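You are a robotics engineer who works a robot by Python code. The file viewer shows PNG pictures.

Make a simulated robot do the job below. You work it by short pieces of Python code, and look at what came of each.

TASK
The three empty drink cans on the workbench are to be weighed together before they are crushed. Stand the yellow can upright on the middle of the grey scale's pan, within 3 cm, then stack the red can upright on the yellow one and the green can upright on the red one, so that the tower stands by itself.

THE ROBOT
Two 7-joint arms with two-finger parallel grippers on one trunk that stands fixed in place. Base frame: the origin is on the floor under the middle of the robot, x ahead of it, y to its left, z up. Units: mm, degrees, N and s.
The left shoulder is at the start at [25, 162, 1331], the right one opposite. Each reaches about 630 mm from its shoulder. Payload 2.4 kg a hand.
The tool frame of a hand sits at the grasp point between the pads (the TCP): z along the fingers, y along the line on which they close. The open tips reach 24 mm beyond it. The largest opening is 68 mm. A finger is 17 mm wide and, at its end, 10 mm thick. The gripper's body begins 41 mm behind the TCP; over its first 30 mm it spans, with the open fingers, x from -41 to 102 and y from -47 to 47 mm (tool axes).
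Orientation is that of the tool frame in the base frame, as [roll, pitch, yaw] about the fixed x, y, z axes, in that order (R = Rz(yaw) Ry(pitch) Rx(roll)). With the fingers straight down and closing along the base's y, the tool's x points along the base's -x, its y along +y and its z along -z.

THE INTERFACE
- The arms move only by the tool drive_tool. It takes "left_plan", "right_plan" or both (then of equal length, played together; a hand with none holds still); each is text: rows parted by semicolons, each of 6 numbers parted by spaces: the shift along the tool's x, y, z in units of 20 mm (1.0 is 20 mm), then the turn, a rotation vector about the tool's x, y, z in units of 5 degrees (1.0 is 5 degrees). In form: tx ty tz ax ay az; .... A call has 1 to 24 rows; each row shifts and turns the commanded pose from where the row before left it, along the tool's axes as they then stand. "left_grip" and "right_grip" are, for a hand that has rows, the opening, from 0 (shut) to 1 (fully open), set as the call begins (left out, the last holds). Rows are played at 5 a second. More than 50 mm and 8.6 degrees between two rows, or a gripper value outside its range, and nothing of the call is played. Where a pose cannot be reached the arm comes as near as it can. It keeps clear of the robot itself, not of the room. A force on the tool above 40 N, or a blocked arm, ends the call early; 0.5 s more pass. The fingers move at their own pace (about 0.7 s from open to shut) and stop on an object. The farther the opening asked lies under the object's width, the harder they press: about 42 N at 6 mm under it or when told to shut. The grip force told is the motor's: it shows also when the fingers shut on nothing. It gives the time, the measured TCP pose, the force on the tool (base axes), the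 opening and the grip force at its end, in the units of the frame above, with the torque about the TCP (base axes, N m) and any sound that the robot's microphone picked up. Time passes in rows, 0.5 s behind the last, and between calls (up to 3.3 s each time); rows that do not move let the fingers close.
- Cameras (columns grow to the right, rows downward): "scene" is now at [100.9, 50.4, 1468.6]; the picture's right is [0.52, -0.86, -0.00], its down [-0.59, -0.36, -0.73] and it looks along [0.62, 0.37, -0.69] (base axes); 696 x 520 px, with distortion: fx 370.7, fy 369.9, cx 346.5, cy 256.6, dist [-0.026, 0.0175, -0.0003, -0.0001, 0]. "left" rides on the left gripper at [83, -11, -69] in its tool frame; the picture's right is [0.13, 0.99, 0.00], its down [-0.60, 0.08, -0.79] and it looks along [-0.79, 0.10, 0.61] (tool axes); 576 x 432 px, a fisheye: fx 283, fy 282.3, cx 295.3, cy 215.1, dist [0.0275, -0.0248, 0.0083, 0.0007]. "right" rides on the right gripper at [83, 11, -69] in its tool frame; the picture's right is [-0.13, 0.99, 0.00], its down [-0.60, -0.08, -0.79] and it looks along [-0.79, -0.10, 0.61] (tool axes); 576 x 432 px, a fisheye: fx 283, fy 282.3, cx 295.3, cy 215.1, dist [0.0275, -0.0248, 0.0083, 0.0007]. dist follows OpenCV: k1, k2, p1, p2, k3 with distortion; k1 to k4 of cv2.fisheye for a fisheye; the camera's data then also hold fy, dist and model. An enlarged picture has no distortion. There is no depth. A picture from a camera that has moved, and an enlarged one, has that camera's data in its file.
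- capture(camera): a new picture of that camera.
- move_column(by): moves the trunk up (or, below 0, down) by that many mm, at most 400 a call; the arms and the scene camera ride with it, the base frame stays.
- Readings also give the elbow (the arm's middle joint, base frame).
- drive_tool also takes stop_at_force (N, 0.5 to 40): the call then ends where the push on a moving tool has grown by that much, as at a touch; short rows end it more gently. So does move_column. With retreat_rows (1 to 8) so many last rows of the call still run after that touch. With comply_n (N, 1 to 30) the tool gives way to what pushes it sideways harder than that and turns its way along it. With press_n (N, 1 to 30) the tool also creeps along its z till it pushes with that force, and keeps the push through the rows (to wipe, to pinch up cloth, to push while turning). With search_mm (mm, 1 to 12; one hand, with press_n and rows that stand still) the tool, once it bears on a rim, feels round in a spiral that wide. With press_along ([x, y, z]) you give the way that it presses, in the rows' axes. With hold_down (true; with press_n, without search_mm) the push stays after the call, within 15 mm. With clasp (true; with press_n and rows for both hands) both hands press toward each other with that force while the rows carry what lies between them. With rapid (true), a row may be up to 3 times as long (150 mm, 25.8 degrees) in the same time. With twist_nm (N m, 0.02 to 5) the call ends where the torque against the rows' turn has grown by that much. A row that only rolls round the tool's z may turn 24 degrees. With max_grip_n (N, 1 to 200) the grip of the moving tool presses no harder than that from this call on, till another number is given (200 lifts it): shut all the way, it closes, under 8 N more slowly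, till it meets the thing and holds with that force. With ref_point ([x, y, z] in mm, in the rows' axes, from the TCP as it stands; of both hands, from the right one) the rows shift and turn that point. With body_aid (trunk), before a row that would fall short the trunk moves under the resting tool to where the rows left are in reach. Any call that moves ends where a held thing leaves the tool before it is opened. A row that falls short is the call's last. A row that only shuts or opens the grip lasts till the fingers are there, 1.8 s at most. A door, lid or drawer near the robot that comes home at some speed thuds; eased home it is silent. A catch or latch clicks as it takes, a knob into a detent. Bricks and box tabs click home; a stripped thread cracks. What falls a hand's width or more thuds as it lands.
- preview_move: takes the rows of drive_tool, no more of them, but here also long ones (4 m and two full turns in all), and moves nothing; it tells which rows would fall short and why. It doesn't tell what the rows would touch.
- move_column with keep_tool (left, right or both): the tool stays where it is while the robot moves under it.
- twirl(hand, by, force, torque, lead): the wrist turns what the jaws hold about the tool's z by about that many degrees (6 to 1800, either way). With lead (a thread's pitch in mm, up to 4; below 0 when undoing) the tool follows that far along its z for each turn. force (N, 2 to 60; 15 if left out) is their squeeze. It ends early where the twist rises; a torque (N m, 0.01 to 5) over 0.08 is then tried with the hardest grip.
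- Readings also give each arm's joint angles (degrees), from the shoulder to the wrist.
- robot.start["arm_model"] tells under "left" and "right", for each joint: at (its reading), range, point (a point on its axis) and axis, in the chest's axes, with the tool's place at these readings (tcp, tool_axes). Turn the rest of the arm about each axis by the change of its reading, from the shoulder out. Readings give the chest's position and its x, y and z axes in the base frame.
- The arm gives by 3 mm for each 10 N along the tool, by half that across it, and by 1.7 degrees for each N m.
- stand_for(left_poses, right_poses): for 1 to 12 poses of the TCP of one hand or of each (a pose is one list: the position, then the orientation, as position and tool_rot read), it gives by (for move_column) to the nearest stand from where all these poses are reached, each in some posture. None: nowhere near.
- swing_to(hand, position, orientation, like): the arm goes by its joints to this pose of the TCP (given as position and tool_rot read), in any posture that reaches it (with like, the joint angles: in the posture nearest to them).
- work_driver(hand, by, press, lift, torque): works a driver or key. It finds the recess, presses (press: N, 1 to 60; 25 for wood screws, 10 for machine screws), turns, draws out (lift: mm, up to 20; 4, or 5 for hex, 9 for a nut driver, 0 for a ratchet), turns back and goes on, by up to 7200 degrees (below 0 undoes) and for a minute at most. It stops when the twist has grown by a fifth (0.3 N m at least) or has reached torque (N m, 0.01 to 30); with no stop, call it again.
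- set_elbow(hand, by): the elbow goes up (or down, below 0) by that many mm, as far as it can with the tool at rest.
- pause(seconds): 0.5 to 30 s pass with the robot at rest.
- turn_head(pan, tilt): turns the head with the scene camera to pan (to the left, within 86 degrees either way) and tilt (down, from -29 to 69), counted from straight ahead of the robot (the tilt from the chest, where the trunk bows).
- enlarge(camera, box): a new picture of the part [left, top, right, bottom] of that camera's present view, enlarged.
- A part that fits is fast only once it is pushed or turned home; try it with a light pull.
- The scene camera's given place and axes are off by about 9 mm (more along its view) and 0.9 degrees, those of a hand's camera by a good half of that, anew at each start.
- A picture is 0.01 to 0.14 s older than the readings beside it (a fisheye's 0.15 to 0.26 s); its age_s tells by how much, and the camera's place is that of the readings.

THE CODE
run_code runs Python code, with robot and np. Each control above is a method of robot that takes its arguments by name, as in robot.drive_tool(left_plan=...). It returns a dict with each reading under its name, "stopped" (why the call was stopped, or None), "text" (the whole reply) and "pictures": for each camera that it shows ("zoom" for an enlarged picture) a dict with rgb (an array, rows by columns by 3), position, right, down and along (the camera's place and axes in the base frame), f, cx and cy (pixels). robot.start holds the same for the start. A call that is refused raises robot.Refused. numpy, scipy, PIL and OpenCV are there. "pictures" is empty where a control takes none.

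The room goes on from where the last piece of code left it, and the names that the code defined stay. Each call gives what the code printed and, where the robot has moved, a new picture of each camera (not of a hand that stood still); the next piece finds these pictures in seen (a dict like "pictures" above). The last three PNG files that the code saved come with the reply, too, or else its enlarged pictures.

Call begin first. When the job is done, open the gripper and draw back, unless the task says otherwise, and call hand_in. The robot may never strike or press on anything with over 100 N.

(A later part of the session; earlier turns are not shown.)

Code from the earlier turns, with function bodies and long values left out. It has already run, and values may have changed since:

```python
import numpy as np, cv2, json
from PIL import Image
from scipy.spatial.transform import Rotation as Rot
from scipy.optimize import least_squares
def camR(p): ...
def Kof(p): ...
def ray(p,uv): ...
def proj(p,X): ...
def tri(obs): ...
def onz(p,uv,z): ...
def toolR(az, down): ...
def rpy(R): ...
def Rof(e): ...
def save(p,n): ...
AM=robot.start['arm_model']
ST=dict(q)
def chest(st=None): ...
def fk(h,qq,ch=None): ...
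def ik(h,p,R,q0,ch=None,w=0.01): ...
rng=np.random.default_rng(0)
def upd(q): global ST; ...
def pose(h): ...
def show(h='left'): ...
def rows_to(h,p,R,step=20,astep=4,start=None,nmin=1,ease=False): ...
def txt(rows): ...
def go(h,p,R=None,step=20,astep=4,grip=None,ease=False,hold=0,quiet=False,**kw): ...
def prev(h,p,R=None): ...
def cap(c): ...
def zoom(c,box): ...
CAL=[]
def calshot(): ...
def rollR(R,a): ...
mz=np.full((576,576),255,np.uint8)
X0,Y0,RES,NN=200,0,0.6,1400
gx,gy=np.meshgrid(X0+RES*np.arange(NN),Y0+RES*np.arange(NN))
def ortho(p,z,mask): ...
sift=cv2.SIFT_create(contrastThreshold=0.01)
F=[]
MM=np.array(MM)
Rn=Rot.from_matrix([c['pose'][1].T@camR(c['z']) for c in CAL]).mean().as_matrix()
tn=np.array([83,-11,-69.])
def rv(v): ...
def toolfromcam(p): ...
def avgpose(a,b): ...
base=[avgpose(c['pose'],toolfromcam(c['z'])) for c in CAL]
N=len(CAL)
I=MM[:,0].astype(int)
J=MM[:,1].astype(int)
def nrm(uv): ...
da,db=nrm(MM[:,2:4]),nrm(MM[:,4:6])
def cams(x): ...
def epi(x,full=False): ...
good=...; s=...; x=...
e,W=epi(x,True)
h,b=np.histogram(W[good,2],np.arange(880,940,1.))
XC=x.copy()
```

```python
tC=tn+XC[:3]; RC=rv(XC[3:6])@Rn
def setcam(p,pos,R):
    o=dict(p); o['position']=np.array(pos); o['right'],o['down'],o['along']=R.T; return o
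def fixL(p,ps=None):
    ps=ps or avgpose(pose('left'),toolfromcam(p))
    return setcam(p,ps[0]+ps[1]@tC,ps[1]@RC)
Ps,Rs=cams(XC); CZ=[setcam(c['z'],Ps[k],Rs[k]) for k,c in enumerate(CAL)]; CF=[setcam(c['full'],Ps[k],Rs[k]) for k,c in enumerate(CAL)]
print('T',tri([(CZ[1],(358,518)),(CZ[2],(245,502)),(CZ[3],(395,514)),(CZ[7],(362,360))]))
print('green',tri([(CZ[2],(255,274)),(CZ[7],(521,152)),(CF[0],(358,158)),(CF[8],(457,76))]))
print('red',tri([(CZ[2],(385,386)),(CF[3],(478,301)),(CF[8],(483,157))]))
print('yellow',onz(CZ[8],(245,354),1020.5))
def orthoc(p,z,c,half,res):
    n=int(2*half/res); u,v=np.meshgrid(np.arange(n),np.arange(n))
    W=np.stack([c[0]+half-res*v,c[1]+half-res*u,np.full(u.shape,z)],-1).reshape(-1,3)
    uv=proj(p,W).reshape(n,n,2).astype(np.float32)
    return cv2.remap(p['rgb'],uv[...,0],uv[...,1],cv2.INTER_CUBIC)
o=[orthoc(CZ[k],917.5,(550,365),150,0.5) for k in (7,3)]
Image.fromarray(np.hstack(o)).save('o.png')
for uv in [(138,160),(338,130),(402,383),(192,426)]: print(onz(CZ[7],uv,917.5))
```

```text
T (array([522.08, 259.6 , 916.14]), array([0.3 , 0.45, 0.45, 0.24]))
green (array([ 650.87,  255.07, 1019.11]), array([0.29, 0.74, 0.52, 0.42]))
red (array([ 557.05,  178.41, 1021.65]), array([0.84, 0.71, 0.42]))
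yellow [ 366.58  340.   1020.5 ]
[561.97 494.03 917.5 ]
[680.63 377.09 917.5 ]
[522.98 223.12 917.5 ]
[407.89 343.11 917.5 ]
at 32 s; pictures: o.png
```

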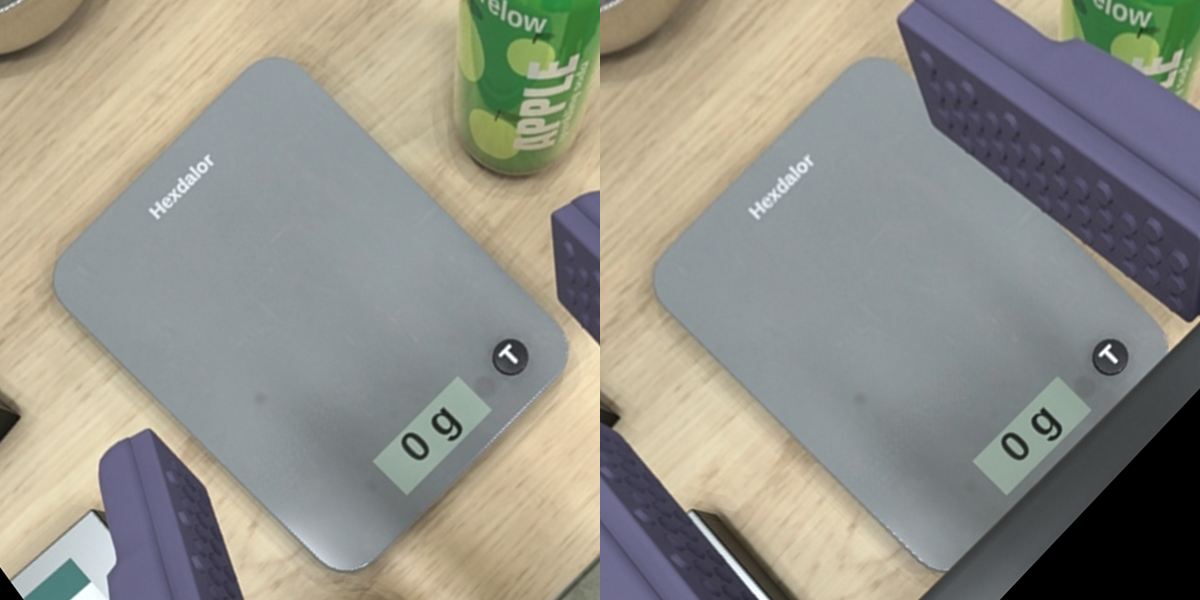

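```python
from scipy.ndimage import map_coordinates
def circ(c,r,n=120,ax=(0,0,1)):
    a=np.linspace(0,2*np.pi,n,endpoint=False); ax=np.array(ax,float); ax/=np.linalg.norm(ax)
    e1=np.cross([0,1,0],ax); e1/=np.linalg.norm(e1); e2=np.cross(ax,e1)
    return np.array(c,float)+r*(np.cos(a)[:,None]*e1+np.sin(a)[:,None]*e2)
def draw(p,curves,box=None,sc=2):
    im=p['rgb']; box=box or (0,0,im.shape[1],im.shape[0]); l,t,rr,b=[int(v) for v in box]
    l=max(l,0);t=max(t,0)
    im=cv2.resize(im[t:b,l:rr],None,fx=sc,fy=sc,interpolation=cv2.INTER_CUBIC)
    for X,col in curves:
        for u in (proj(p,X)-[l,t]+0.5)*sc-0.5:
            if np.all(np.abs(u)<5000): cv2.circle(im,(int(u[0]*16),int(u[1]*16)),14,col,-1,cv2.LINE_AA,4)
    return im
def canc(top,ax=(0,0,1),n=60):
    top=np.array(top,float); ax=np.array(ax,float)
    return [(circ(top,27,n,ax),(255,0,255)),(circ(top-18*ax,33,n,ax),(0,255,255)),(circ(top-110*ax,33,n,ax),(0,0,255))]
zy=fixL(zoom('left',[220,145,320,245]),(base[8][0]+XC[54:57],rv(XC[57:60])@base[8][1]))
Image.fromarray(draw(zy,canc((366.6,340,1020.5)),sc=1.5)).save('a.png')
Image.fromarray(draw(CZ[2],canc((650.9,255.1,1020))+canc((557,178.4,1020.5)),(180,220,460,520),3)).save('b.png')
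```

```text
at 32 s; pictures: a.png, b.png
```

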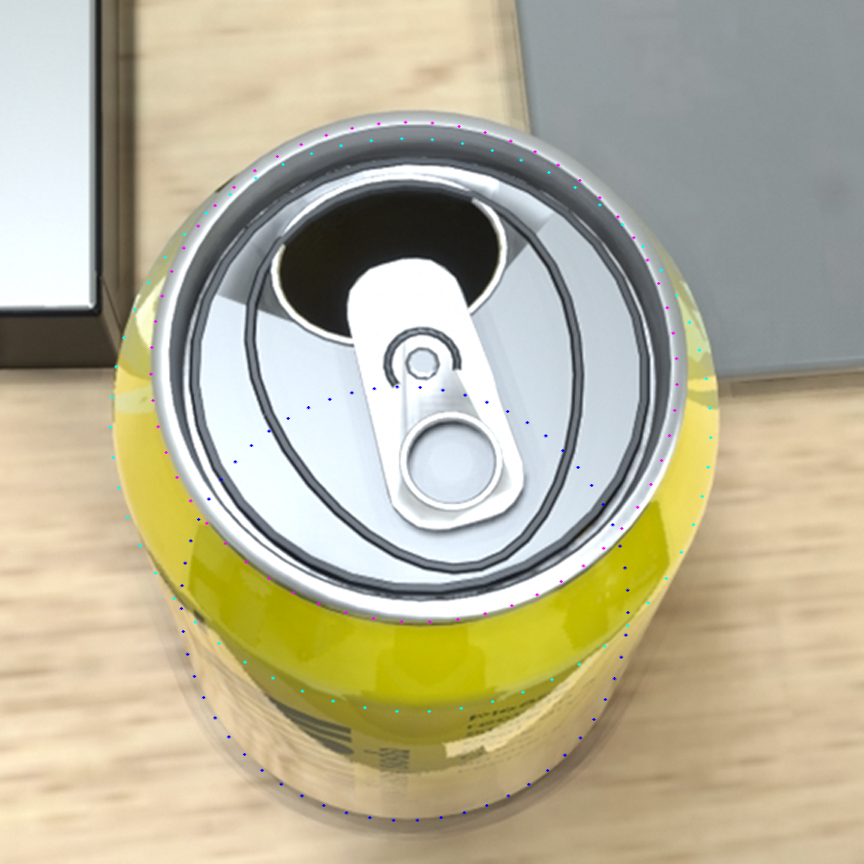

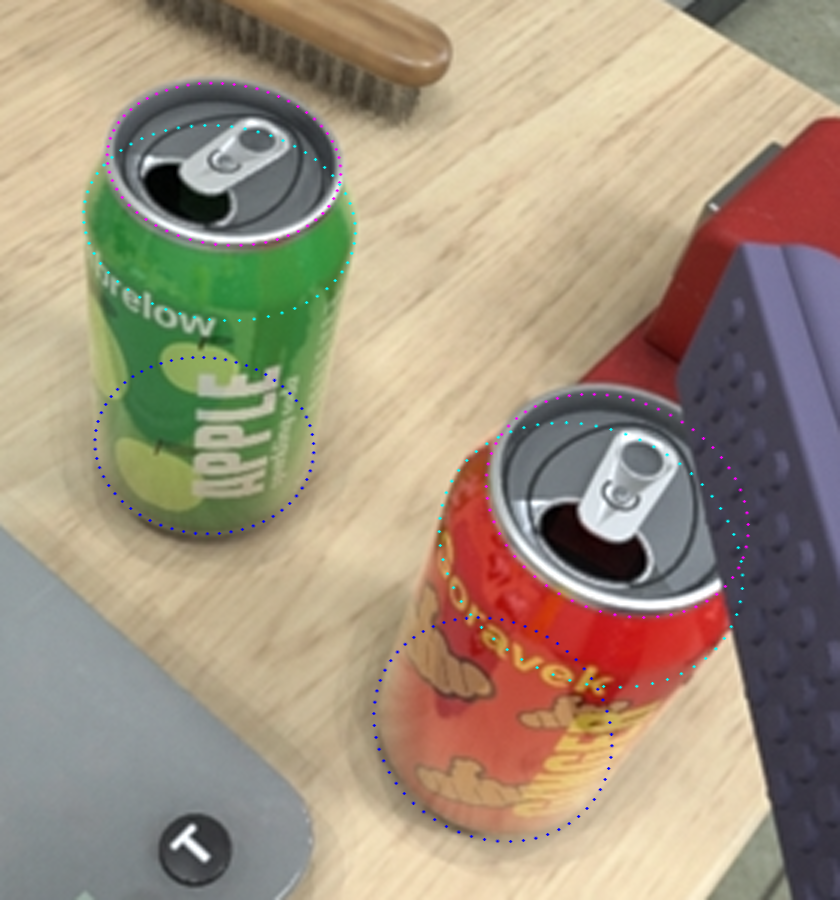

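```python
def inTool(p): return setcam(p,tC,RC)
zo=inTool(zoom('left',[140,110,440,320]))
q=upd(robot.drive_tool(left_plan='0 0 0 0 0 0;'*7+'0 0 0 0 0 0',left_grip=0,max_grip_n=4)); show()
q=upd(robot.pause(seconds=1.5)); show()
zc=inTool(zoom('left',[200,120,380,310]))
q=upd(robot.drive_tool(left_plan='0 0 0 0 0 0;'*7+'0 0 0 0 0 0',left_grip=1)); show()
def line(a,b,n=30): return np.linspace(np.array(a,float),np.array(b,float),n)
Image.fromarray(draw(zc,[(line((8.5,0,-35),(8.5,0,24)),(255,0,0)),(line((8.5,-10,24),(8.5,10,24),21),(255,255,0))],sc=1.6)).save('a.png')
Image.fromarray(draw(zo,[(line((sx*8.5,sy*34,-35),(sx*8.5,sy*34,24)),(255,0,0)) for sx in(-1,1) for sy in (-1,1)],sc=2.2)).save('b.png')
```

```text
left t 37.6 p [ 329.1  300.6 1159.3] az 35.02 down 25.00 ytilt 0.34 F [0.5, -0.8, -0.2] open 0.3 gf 8.4 
   q [8.3, 70.2, -30.7, 139.3, -5.2, -90.8, -90.0] elb [58.3, 381.5, 1243.0] chest [9.3, 2.6, 1330.7] stopped None
left t 39.1 p [ 329.1  300.6 1159.3] az 35.02 down 25.00 ytilt 0.34 F [-0.4, 0.2, 0.0] open 0.3 gf 7.8 
   q [8.3, 70.2, -30.7, 139.3, -5.2, -90.8, -90.0] elb [58.3, 381.5, 1243.0] chest [9.3, 2.6, 1330.7] stopped None
left t 41.7 p [ 331.5  301.7 1158. ] az 34.99 down 24.90 ytilt 0.46 F [-0.4, 0.0, 0.4] open 67.9 gf 0.0 
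   q [8.3, 70.0, -30.8, 139.1, -5.5, -90.8, -90.0] elb [60.1, 383.3, 1241.4] chest [9.3, 2.6, 1330.7] stopped None
at 42 s; pictures: scene, a.png, b.png
```

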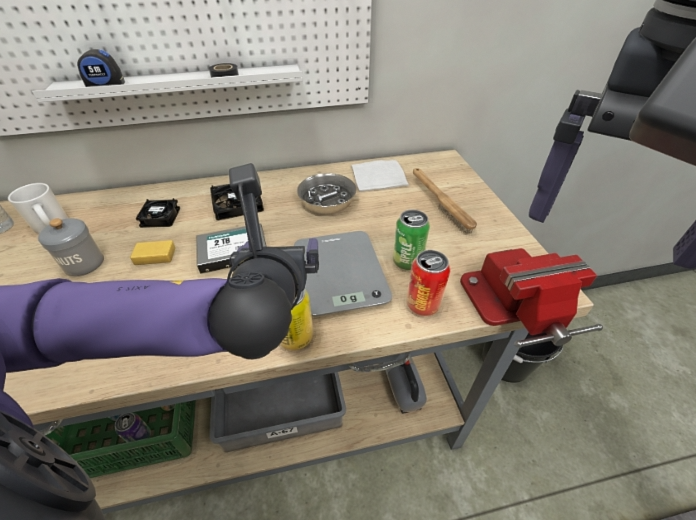

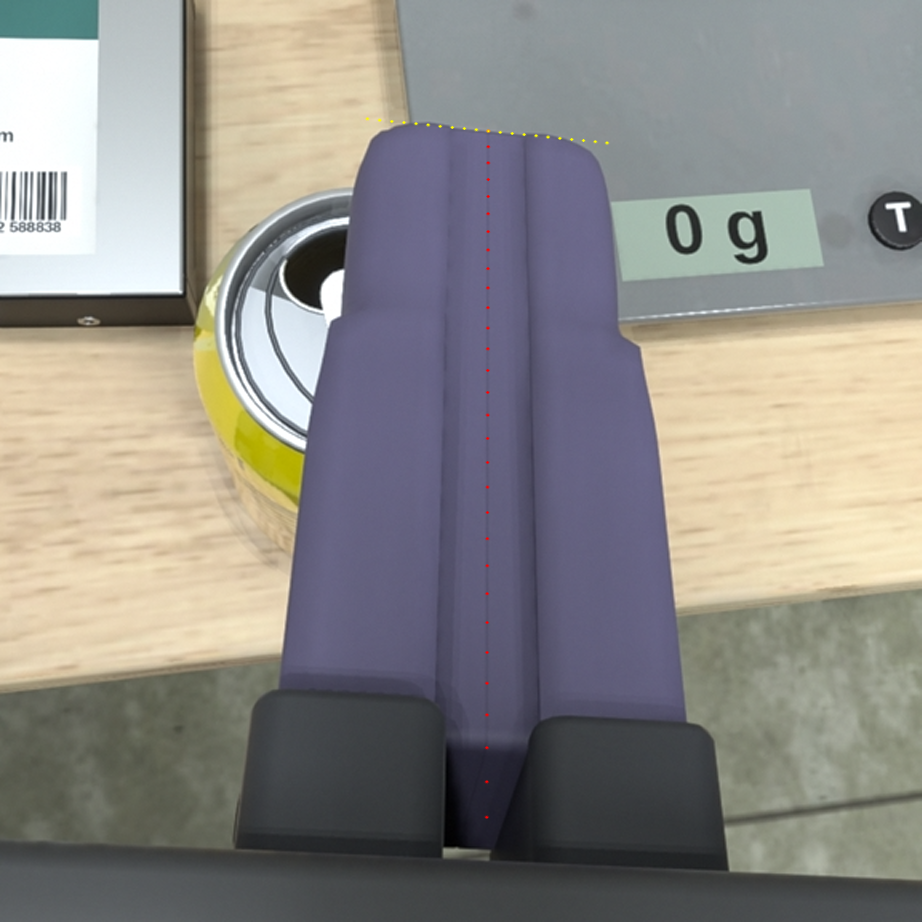

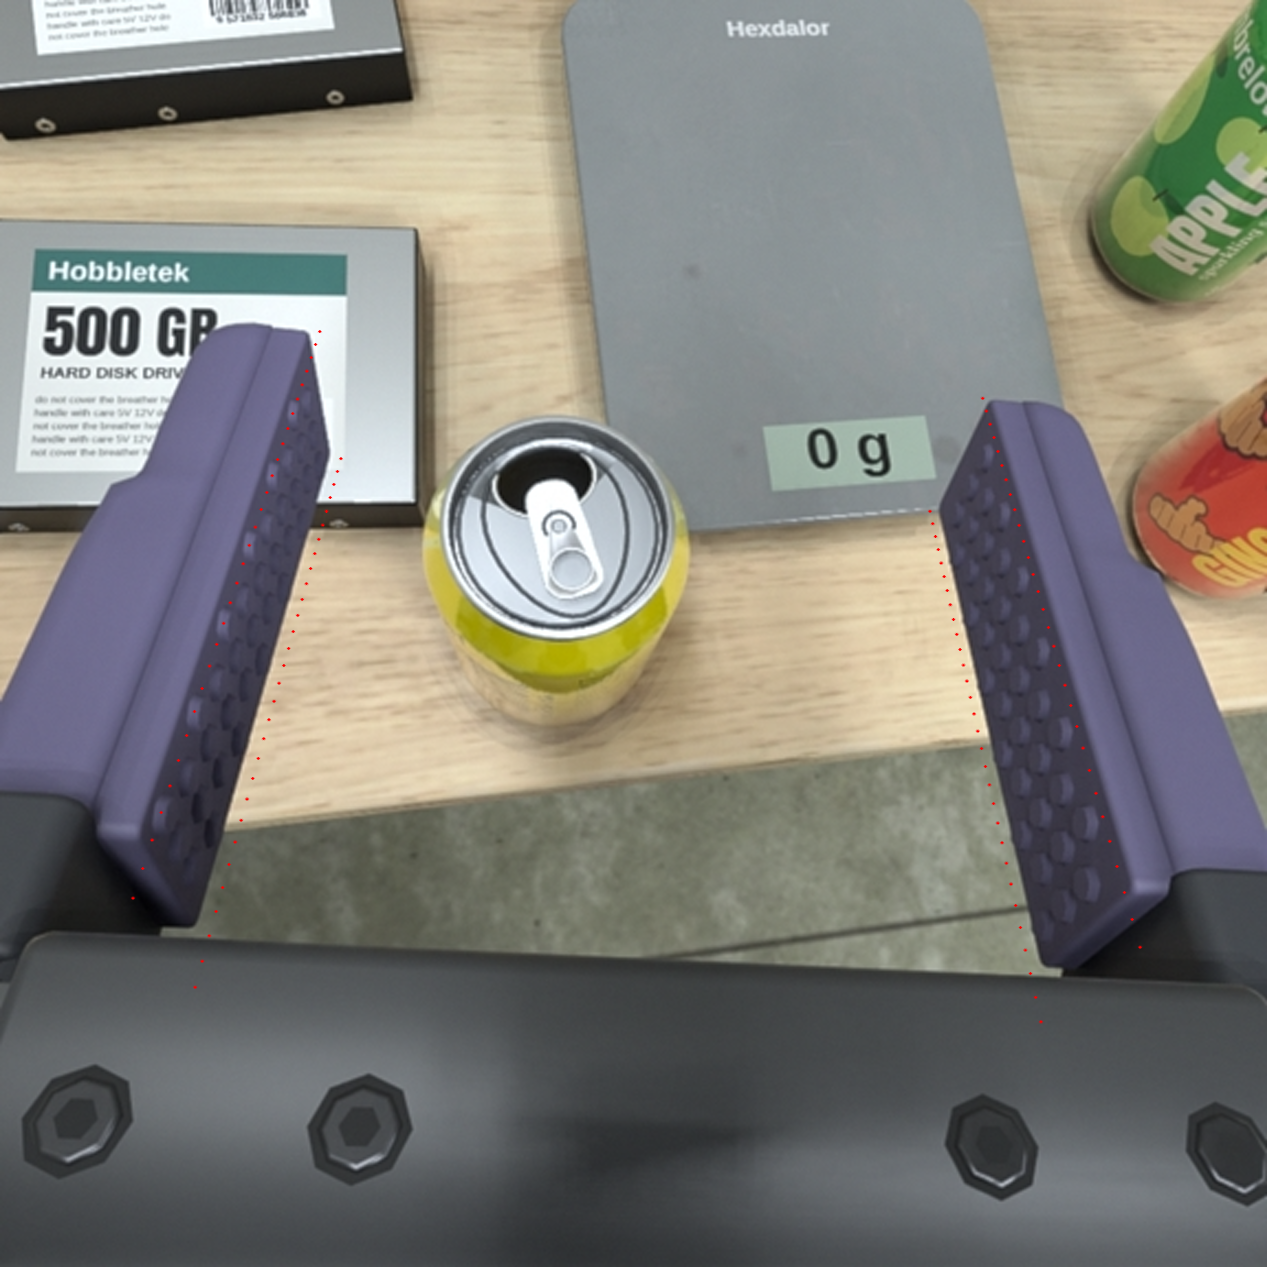

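```python
q=upd(robot.move_column(by=-170,keep_tool='left')); print(q['text'])
def obsR(az,tilt):
    # right hand fingers down, camera looks toward az, fingers tilted forward by tilt
    return Rot.from_euler('z',az+7,degrees=True).as_matrix()@Rot.from_euler('y',-tilt,degrees=True).as_matrix()@np.diag([-1,1,-1.])
rgR=np.array(AM['right']['range'])
for i in range(10):
    x,e=ik('right',np.array([390,-30,1130.]),obsR(66,25),np.array(ST['right_joint angles']) if i==0 else rng.uniform(rgR[:,0],rgR[:,1])*0.7)
    if e<1: print(x,round(e,2),fk('right',x)[2][3])
print(prev('right',(390,-30,1130),obsR(66,25)))
```

```text
clock: 43.2
left_position: [331.6, 301.8, 1158.5]
left_tool_rot: [178.9, -65.1, 36.1]
left_contact_force: [-0.3, -0.1, -0.2]
left_ft_torque: [-0.01, -0.03, 0.03]
left_opening: 67.9
left_grip_force: 0.1
left_joint angles: [13.4, 73.2, -24.2, 144.5, 5.0, -95.9, -94.1]
left_elbow: [66.1, 387.0, 1215.1]
left hand out of reach, approached as far as the arm can: row 1
right_position: [327.2, 13.4, 1297.0]
right_tool_rot: [-179.9, -0.1, -180.0]
right_contact_force: [0.8, 0.5, -0.2]
right_ft_torque: [0.03, 0.0, 0.01]
right_opening: 67.9
right_grip_force: 0.1
right_joint angles: [117.9, 11.5, -83.0, 80.5, -66.0, 105.4, -106.1]
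right_elbow: [242.1, -184.9, 1394.7]
trunk travel left (down, up): [-499.0, 351.0]
chest position: [12.2, 2.3, 1286.8]
chest axes: [[0.9994, -0.0001, -0.0336], [0.0, 1.0, -0.0019], [0.0336, 0.0019, 0.9994]]
head pan, tilt: [33.0, 43.0]
[  48.12    5.66  -21.27   95.41   45.6  -115.    -30.77] 0.01 [ 217.06 -176.81 1139.44]
[ 128.21   15.39 -147.     95.43  -24.75   29.78  134.35] 0.01 [ 228.76 -212.32 1408.29]
[ 74.75  32.   -67.78  95.42  82.53 -79.66 -13.84] 0.01 [ 236.39 -268.85 1233.1 ]
[  48.56    6.74  -22.46   95.41   47.05 -114.1   -29.82] 0.0 [ 217.86 -180.81 1140.92]
right hand would fall short: row 11, 12, 13 (row 11: joint 7 at its end (1 is at the shoulder); short by 4.0 mm and 2.0 degrees; another posture of the arm reaches the last pose; with body_aid the robot looks for a place from which the rows are in reach)
at 43 s; pictures: scene, right
```

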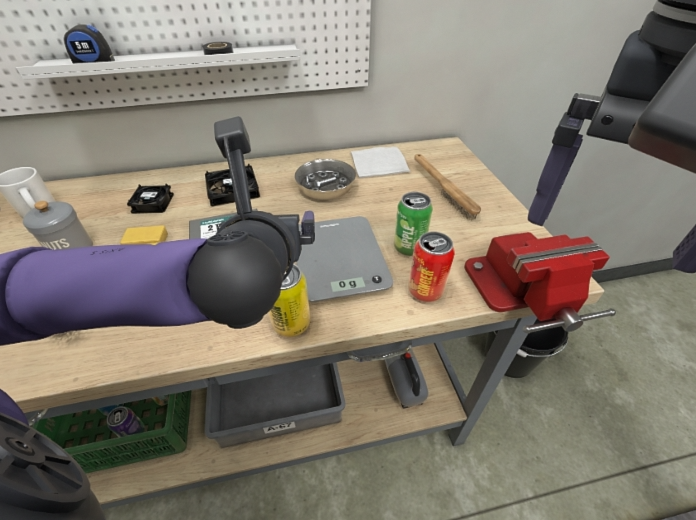

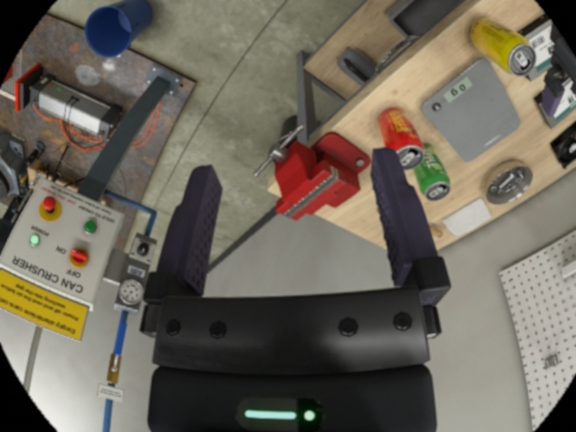

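```python
pt=np.array([370,-40,1200.]); Rt=obsR(66,20)
x,e=ik('right',pt,Rt,np.array([80,30,-68,95,82,-80,-14.])); print(x,e)
q0=np.array(ST['right_joint angles'])
for a in np.linspace(0,1,9): 
    pp,RR,J_=fk('right',q0+(x-q0)*a); print(pp,pp+RR@[83,11,-69],J_[3])
```

```text
[ 86.2   32.19 -66.16  98.44  91.01 -91.51  -7.51] 0.0005466495089592533
[ 322.35   10.17 1298.05] [ 239.23   21.27 1366.9 ] [ 240.82 -184.88 1395.11]
[ 287.21   81.29 1314.53] [ 230.47   64.28 1405.43] [ 246.27 -195.8  1380.48]
[ 275.83  125.88 1375.41] [ 256.67   79.42 1471.56] [ 250.24 -206.68 1365.46]
[ 310.02  133.89 1440.68] [ 327.49   59.31 1517.52] [ 252.7  -217.5  1350.21]
[ 379.43  111.84 1466.28] [ 415.07   16.27 1503.26] [ 253.63 -228.23 1334.89]
[ 447.81   75.36 1431.13] [ 472.42  -30.25 1427.4 ] [ 253.03 -238.85 1319.68]
[ 475.78   37.63 1349.02] [ 467.94  -68.56 1328.17] [ 250.93 -249.34 1304.75]
[ 445.19    1.5  1258.8 ] [ 407.79 -100.29 1255.3 ] [ 247.37 -259.67 1290.26]
[ 370.  -40. 1200.] [ 329.78 -133.94 1236.45] [ 242.4  -269.81 1276.39]
at 43 s; pictures: none, as the robot has not moved
```

```python
try:
    q=upd(robot.swing_to(hand='right',position=list(pt),orientation=rpy(Rt),like=list(x))); show('right'); show()
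except robot.Refused as e: print(e)
```

```text
right t 47.8 p [ 370.6  -40.7 1200.5] az 72.90 down 70.10 ytilt 0.00 F [0.9, 0.9, 0.5] open 67.9 gf 0.0 
   q [85.7, 32.9, -65.0, 100.4, 90.8, -92.2, -6.5] elb [242.1, -273.4, 1274.7] chest [12.6, 1.2, 1285.0] stopped None
left t 47.8 p [ 331.6  301.5 1157.7] az 34.89 down 24.90 ytilt 0.46 F [1.5, -1.0, -0.3] open 67.9 gf 0.0 
   q [13.2, 73.5, -24.0, 144.5, 5.1, -95.7, -93.8] elb [69.2, 390.6, 1214.3] chest [12.6, 1.2, 1285.0] stopped None
at 48 s; pictures: scene, right
```

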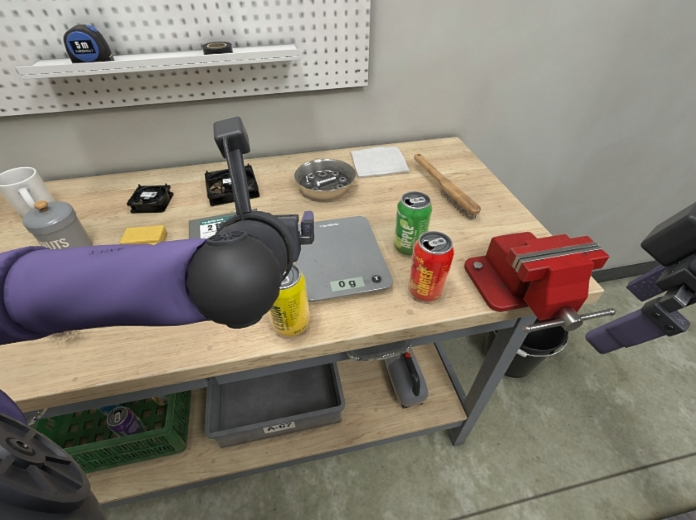

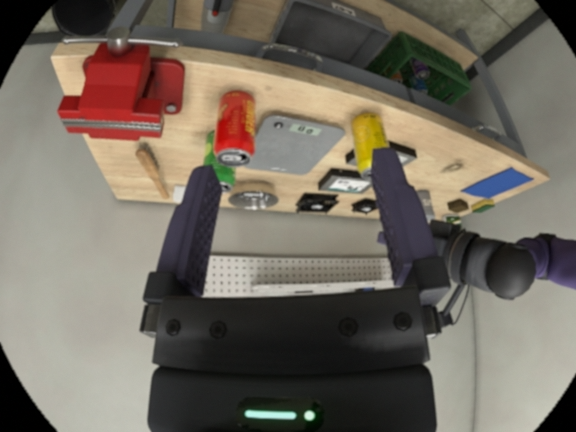

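```python
def hd(az): return np.array([np.cos(np.radians(az)),np.sin(np.radians(az)),0])
Y=np.array([366.8,340.0,1020.5]); AZ=25; TILT=5
p1=Y-85*hd(AZ); p1[2]=1100
print(p1,prev('left',p1,toolR(AZ,TILT)))
print(ik('left',p1,toolR(AZ,TILT),np.array(ST['left_joint angles'])),)
x,_=ik('left',p1,toolR(AZ,TILT),np.array(ST['left_joint angles'])); print(fk('left',x)[2])
```

```text
[ 289.76  304.08 1100.  ] left hand would fall short: row 1, 2, 3, 4 (row 1: joint 4 at its end (1 is at the shoulder); short by 15.0 mm and 5.0 degrees; another posture of the arm reaches the last pose; with body_aid the robot looks for a place from which the rows are in reach)
(array([ -9.08,  81.29, -43.22, 137.31, -46.69, -85.32, -64.48]), np.float64(0.0043208810682428))
[[  27.71   99.6  1284.88]
 [  27.69  160.8  1284.92]
 [  25.62  231.73 1274.29]
 [  36.32  394.55 1228.54]
 [  76.81  353.85 1179.73]
 [ 139.78  234.28 1114.45]
 [ 189.5   257.35 1109.6 ]]
at 48 s; pictures: scene
```

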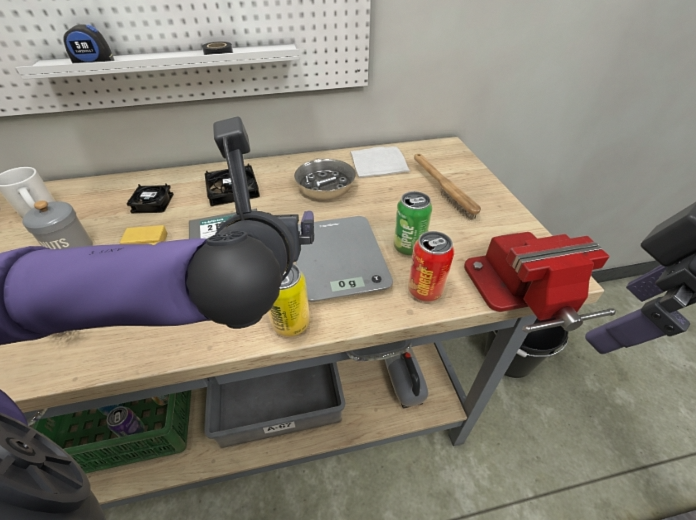

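```python
w=np.array([338,318,1120.])
t=prev('left',w,toolR(AZ,TILT)); print(t)
if 'every row' in t:
    go('left',w,toolR(AZ,TILT))
    p1=Y-80*hd(AZ); p1[2]=1090
    t=prev('left',p1,toolR(AZ,TILT)); print(t)
    if 'every row' in t: go('left',p1,toolR(AZ,TILT))
```

```text
every row is in reach
left t 49.5 p [ 336.5  318.5 1119.9] az 25.12 down 5.09 ytilt -0.37 F [-1.3, 0.4, 0.6] open 67.9 gf 0.0 
   q [-5.2, 79.0, -32.8, 133.0, -36.7, -76.4, -71.5] elb [41.2, 394.6, 1223.7] chest [12.5, 1.5, 1285.0] stopped None
   err [-1.5  0.5 -0.1] rot err [ 0.12 -0.09  0.36]
every row is in reach
left t 50.5 p [ 295.   305.6 1091. ] az 25.10 down 5.00 ytilt 0.11 F [-0.1, -0.2, 1.4] open 67.9 gf 0.1 
   q [-13.6, 77.4, -38.2, 135.0, -48.7, -83.1, -66.0] elb [29.0, 391.5, 1213.6] chest [12.1, 1.3, 1285.0] stopped None
   err [ 0.7  -0.59  1.  ] rot err [ 0.09  0.   -0.12]
at 50 s; pictures: scene, left
```

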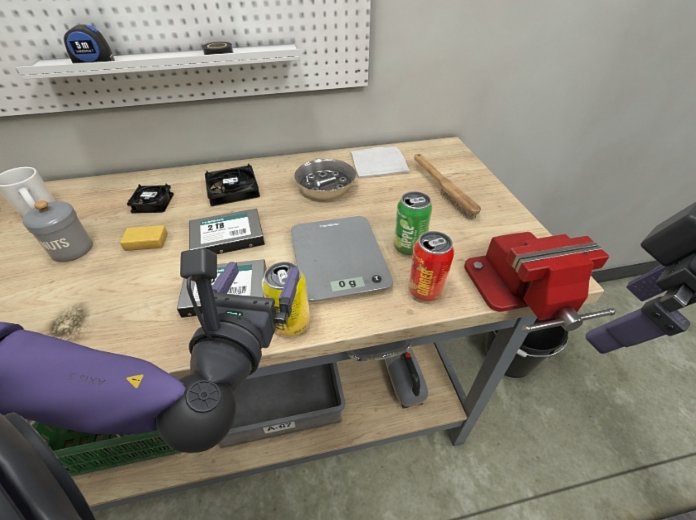

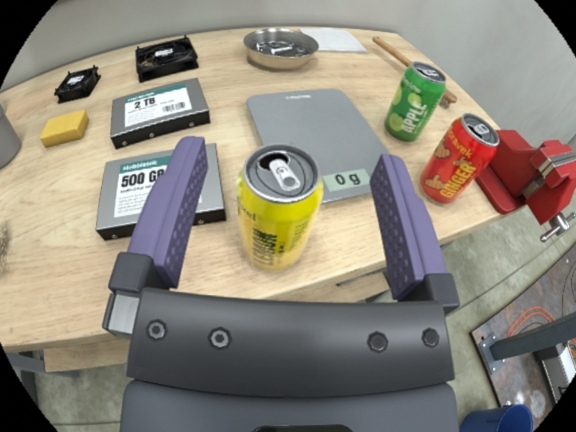

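```python
q=upd(robot.move_column(by=-100)); show(); show('right'); print(ST['chest axes'])
z1=fixL(zoom('left',[190,30,400,270]))
Image.fromarray(draw(z1,canc(Y),sc=1.8)).save('a.png')
```

```text
left t 52.2 p [294.4 304.6 991.5] az 25.20 down 5.00 ytilt 0.10 F [-0.4, 0.0, -0.1] open 67.9 gf 0.1 
   q [-19.1, 77.5, -32.5, 136.5, -50.4, -83.5, -65.9] elb [30.8, 393.7, 1116.8] chest [20.3, 1.3, 1188.1] stopped None
right t 52.2 p [ 369.9  -39.5 1099.5] az 72.42 down 69.90 ytilt -0.19 F [-0.3, 0.5, 0.2] open 67.9 gf 0.0 
   q [77.9, 28.8, -51.7, 103.2, 83.7, -102.3, -5.0] elb [250.9, -258.6, 1141.2] chest [20.3, 1.3, 1188.1] stopped None
[[0.9978, -0.0001, -0.0669], [0.0, 1.0, -0.0012], [0.0669, 0.0012, 0.9978]]
at 52 s; pictures: scene, right, left, a.png
```

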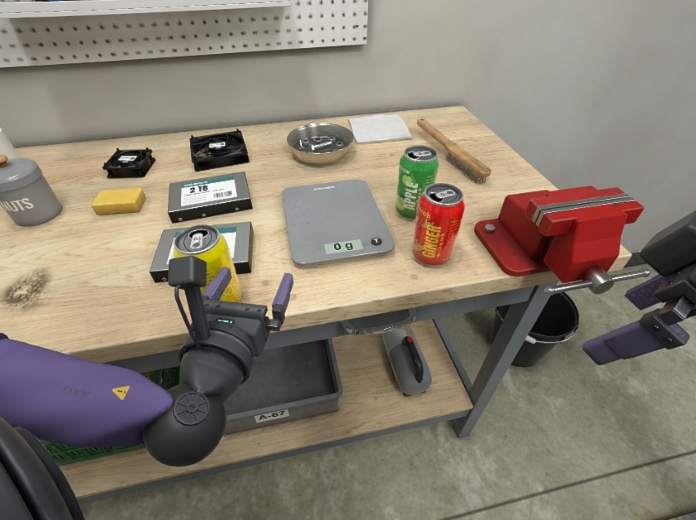

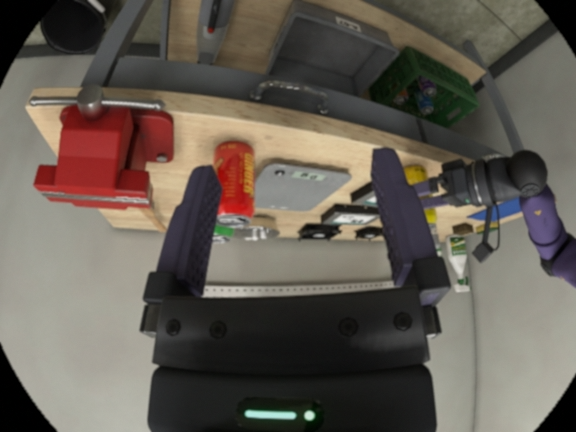

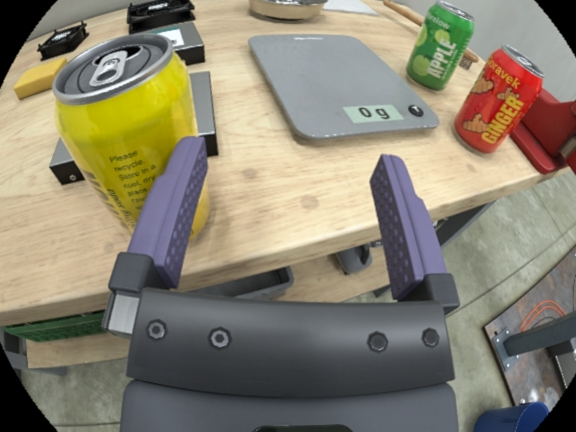

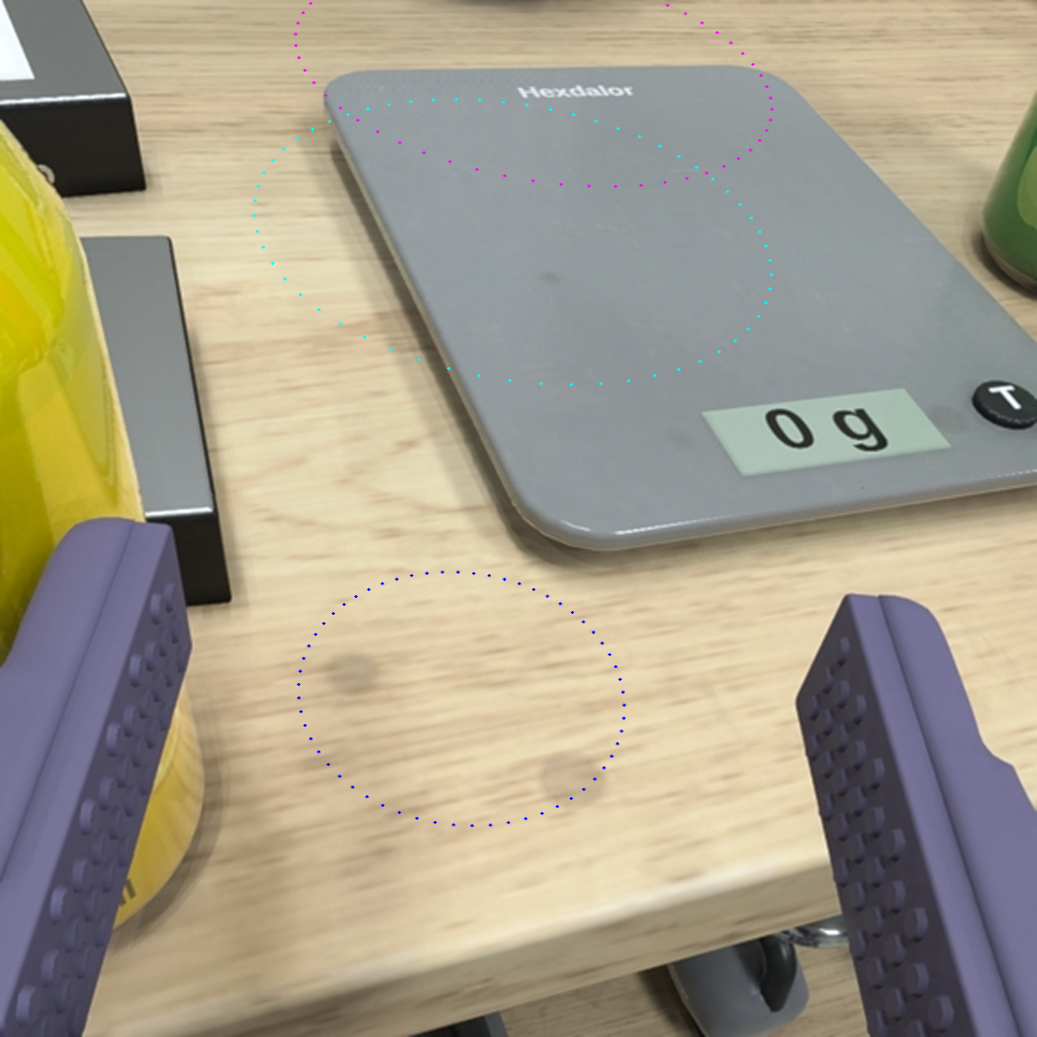

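```python
print(q['text'])
q=upd(robot.pause(seconds=2)); print(q['text'])
f1=fixL(cap('left')); z1=fixL(zoom('left',[30,10,260,260]))
print(onz(f1,(113,67),1020.5))
Y2=onz(f1,(113,67),1020.5)
Image.fromarray(draw(z1,canc(Y2),sc=1.6)).save('a.png')
G=np.array([650.9,255.1,1020.5]); RD=np.array([557.2,178.6,1020.5])
Image.fromarray(draw(f1,canc(G,n=24)+canc(RD,n=24),(330,0,576,200),4)).save('b.png')
save(zoom('scene',[100,120,480,330]),'c.png')
```

```text
clock: 52.2
left_position: [294.4, 304.6, 991.5]
left_tool_rot: [178.9, -85.0, 26.3]
left_contact_force: [-0.4, 0.0, -0.1]
left_ft_torque: [0.02, -0.04, 0.02]
left_opening: 67.9
left_grip_force: 0.1
left_joint angles: [-19.1, 77.5, -32.5, 136.5, -50.4, -83.5, -65.9]
left_elbow: [30.8, 393.7, 1116.8]
right_position: [369.9, -39.5, 1099.5]
right_tool_rot: [-179.8, 20.1, -107.0]
right_contact_force: [-0.3, 0.5, 0.2]
right_ft_torque: [-0.02, 0.0, 0.0]
right_opening: 67.9
right_grip_force: 0.0
right_joint angles: [77.9, 28.8, -51.7, 103.2, 83.7, -102.3, -5.0]
right_elbow: [250.9, -258.6, 1141.2]
trunk travel left (down, up): [-399.0, 451.0]
chest position: [20.3, 1.3, 1188.1]
chest axes: [[0.9978, -0.0001, -0.0669], [0.0, 1.0, -0.0012], [0.0669, 0.0012, 0.9978]]
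head pan, tilt: [33.0, 43.0]
clock: 54.2
left_position: [293.8, 305.9, 991.1]
left_tool_rot: [179.1, -85.0, 26.1]
left_contact_force: [0.6, -0.3, -0.9]
left_mean force: [-0.2, -0.12, -0.12]
left_ft_torque: [-0.02, 0.02, 0.03]
left_opening: 67.9
left_grip_force: 0.0
left_joint angles: [-19.0, 77.4, -32.6, 136.4, -50.4, -83.4, -65.9]
left_elbow: [30.8, 393.7, 1116.8]
right_position: [369.4, -39.6, 1099.3]
right_tool_rot: [-179.9, 20.0, -106.9]
right_contact_force: [0.3, 0.1, 0.4]
right_mean force: [0.06, 0.05, -0.06]
right_ft_torque: [0.01, 0.01, 0.01]
right_opening: 67.9
right_grip_force: 0.0
right_joint angles: [77.9, 28.8, -51.7, 103.1, 83.6, -102.2, -5.1]
right_elbow: [250.9, -258.6, 1141.2]
trunk travel left (down, up): [-399.0, 451.0]
chest position: [20.4, 1.3, 1188.0]
chest axes: [[0.9978, -0.0001, -0.067], [0.0, 1.0, -0.0012], [0.067, 0.0012, 0.9977]]
head pan, tilt: [33.0, 43.0]
[ 299.05  393.06 1020.5 ]
at 54 s; pictures: scene, a.png, b.png, c.png
```

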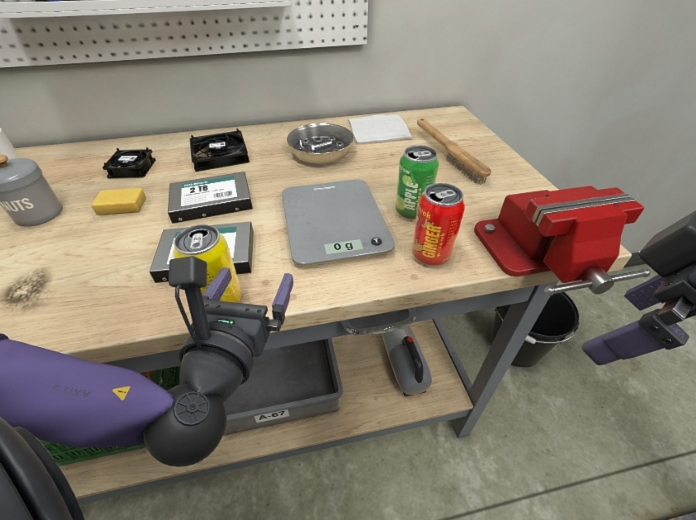

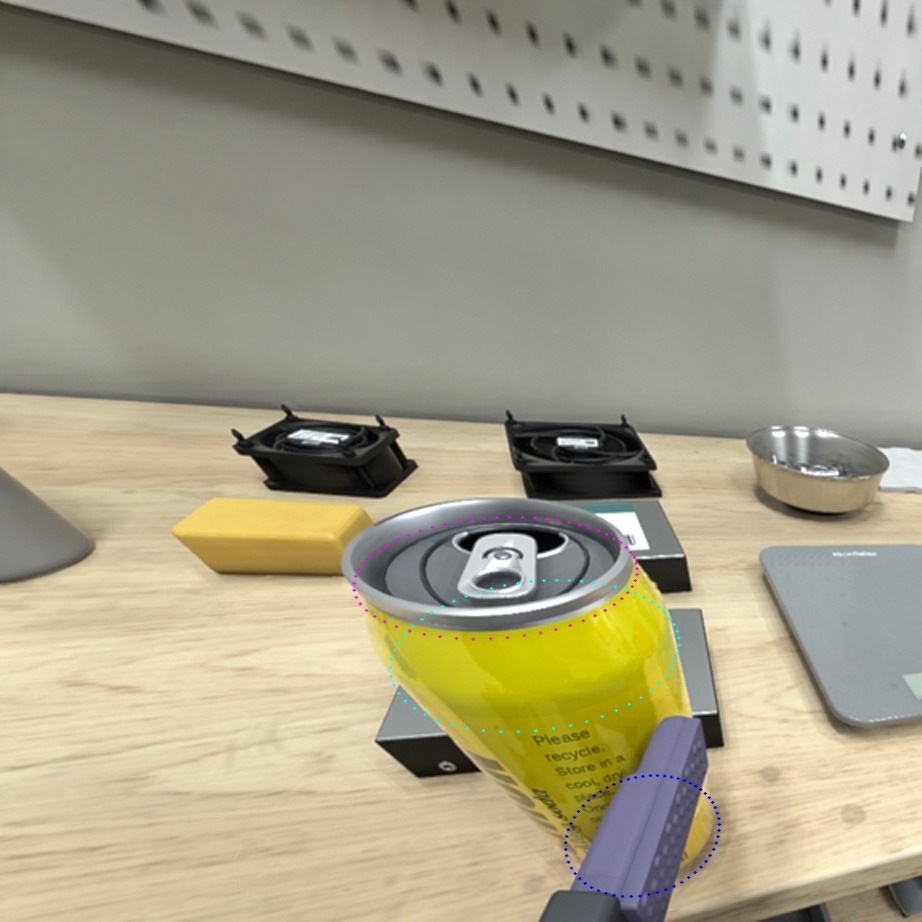

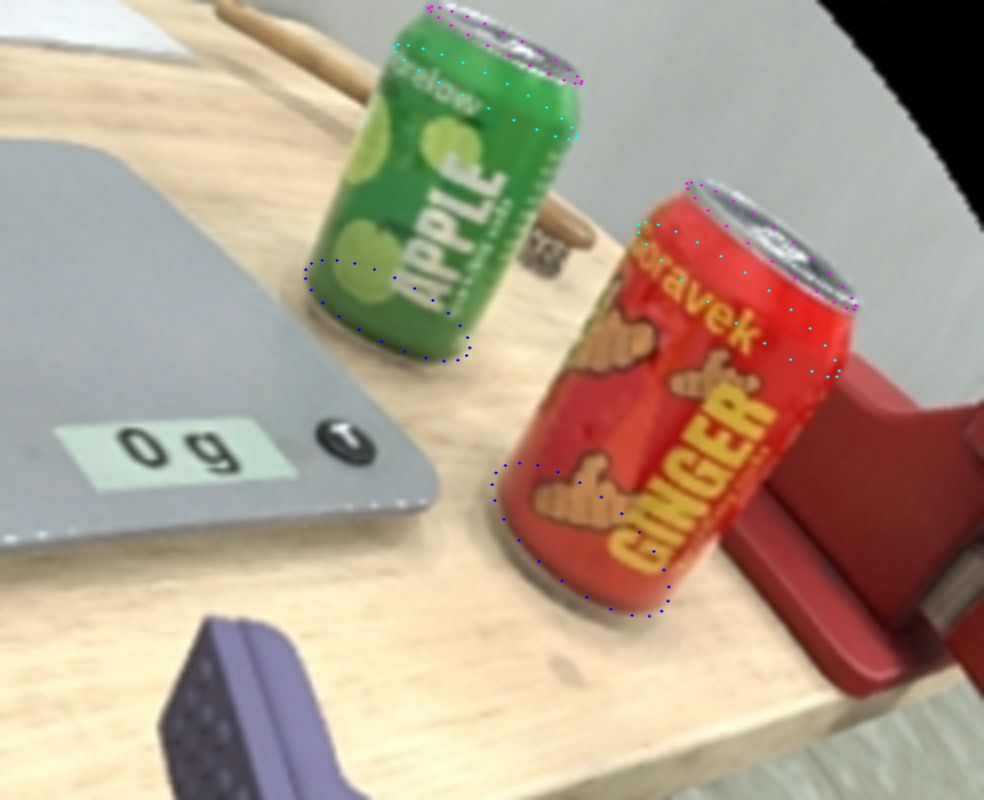

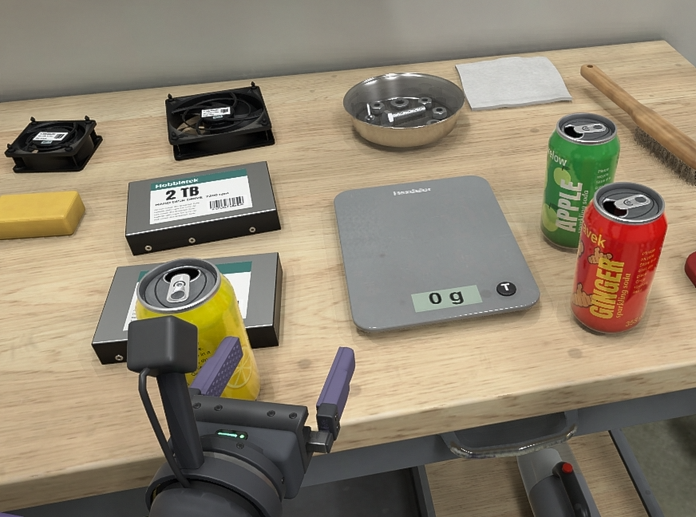

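```python
p,R=pose('left')
pt=p-30*hd(25)-8*hd(115); pt[2]=985
t=prev('left',pt,toolR(25,5)); print(t)
if 'every row' in t: go('left',pt,toolR(25,5),step=8)
for az in (20,25,30,35,40):
    p1=Y2-72*hd(az); p1[2]=985
    x,e=ik('left',p1,toolR(az,5),np.array(ST['left_joint angles']))
    print(az,p1,x,e,prev('left',p1,toolR(az,5)))
f1=fixL(cap('left'))
Image.fromarray(draw(f1,canc(Y2,n=40),(0,0,320,280),3)).save('a.png')
```

```text
every row is in reach
left t 55.5 p [271.1 286.  984.5] az 25.10 down 5.10 ytilt 0.10 F [-0.2, 0.6, -0.1] open 67.9 gf 0.0 
   q [-21.4, 72.7, -36.2, 139.4, -57.4, -87.2, -69.5] elb [19.1, 386.4, 1100.4] chest [20.2, 1.1, 1188.0] stopped None
   err [ 1.11  0.03 -0.5 ] rot err [ 0.1  -0.1  -0.11]
20 [231.39 368.44 985.  ] [-25.54 101.43 -53.43 129.36 -60.87 -93.03 -28.91] 0.003283756367048508 every row is in reach
25 [233.8  362.63 985.  ] [-25.28  98.26 -49.93 132.21 -56.14 -94.89 -34.9 ] 0.0030223971782929685 every row is in reach
30 [236.7  357.06 985.  ] [-25.52  94.12 -45.27 134.37 -51.94 -96.91 -41.36] 0.00272703393744548 every row is in reach
35 [240.07 351.76 985.  ] [-26.21  88.61 -39.42 135.79 -48.7  -98.7  -48.64] 0.0023452083753645885 every row is in reach
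40 [243.9  346.78 985.  ] [-26.53  81.22 -33.14 136.42 -47.03 -99.77 -57.2 ] 0.001699597431027311 every row is in reach
at 55 s; pictures: scene, left, a.png
```

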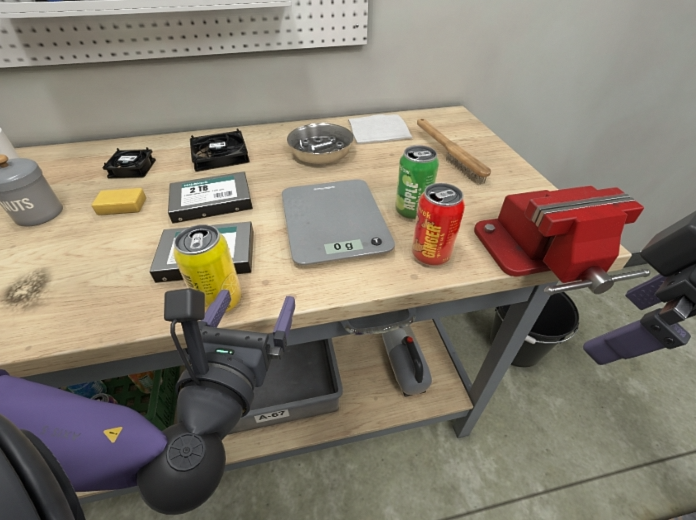

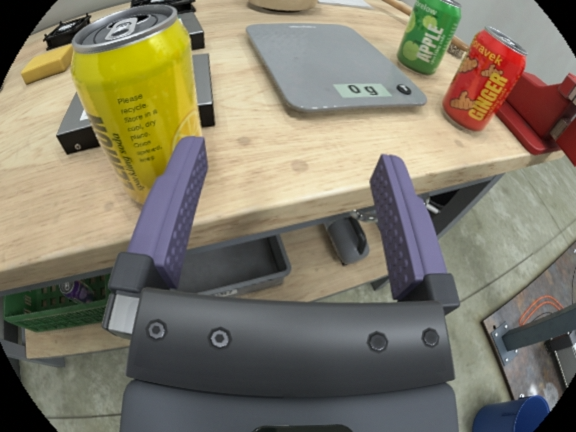

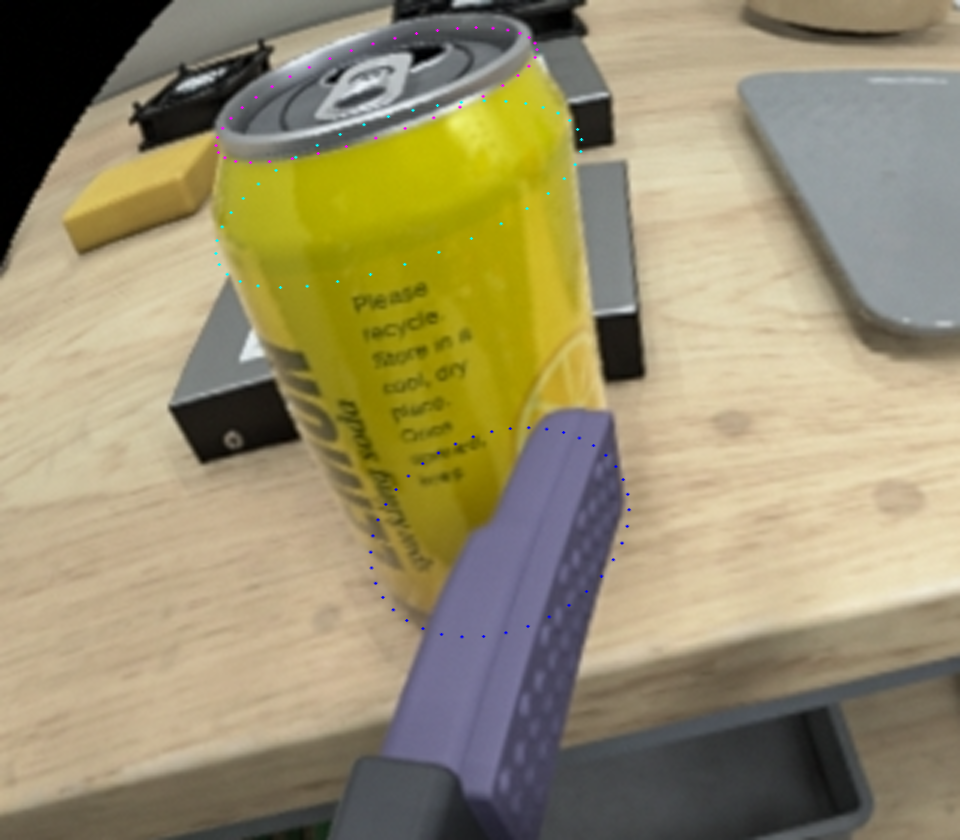

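```python
Y2=np.array([299,394,1022.5]); AZ=25
p1=Y2-80*hd(AZ); p1[2]=988
t=prev('left',p1,toolR(AZ,5)); print(t)
if 'every row' in t: go('left',p1,toolR(AZ,5),step=12)
z1=fixL(zoom('left',[170,0,430,260]))
Image.fromarray(draw(z1,canc(Y2),sc=1.8)).save('a.png')
```

```text
every row is in reach
left t 57.4 p [225.8 361.3 988.4] az 24.60 down 4.60 ytilt 0.12 F [0.4, -0.2, -0.2] open 67.9 gf 0.1 
   q [-35.0, 100.9, -45.0, 134.7, -57.5, -100.7, -33.3] elb [68.9, 403.0, 1196.2] chest [20.3, 1.6, 1188.0] stopped None
   err [-0.7   1.11  0.4 ] rot err [-0.4   0.4  -0.09]
at 57 s; pictures: scene, left, a.png
```

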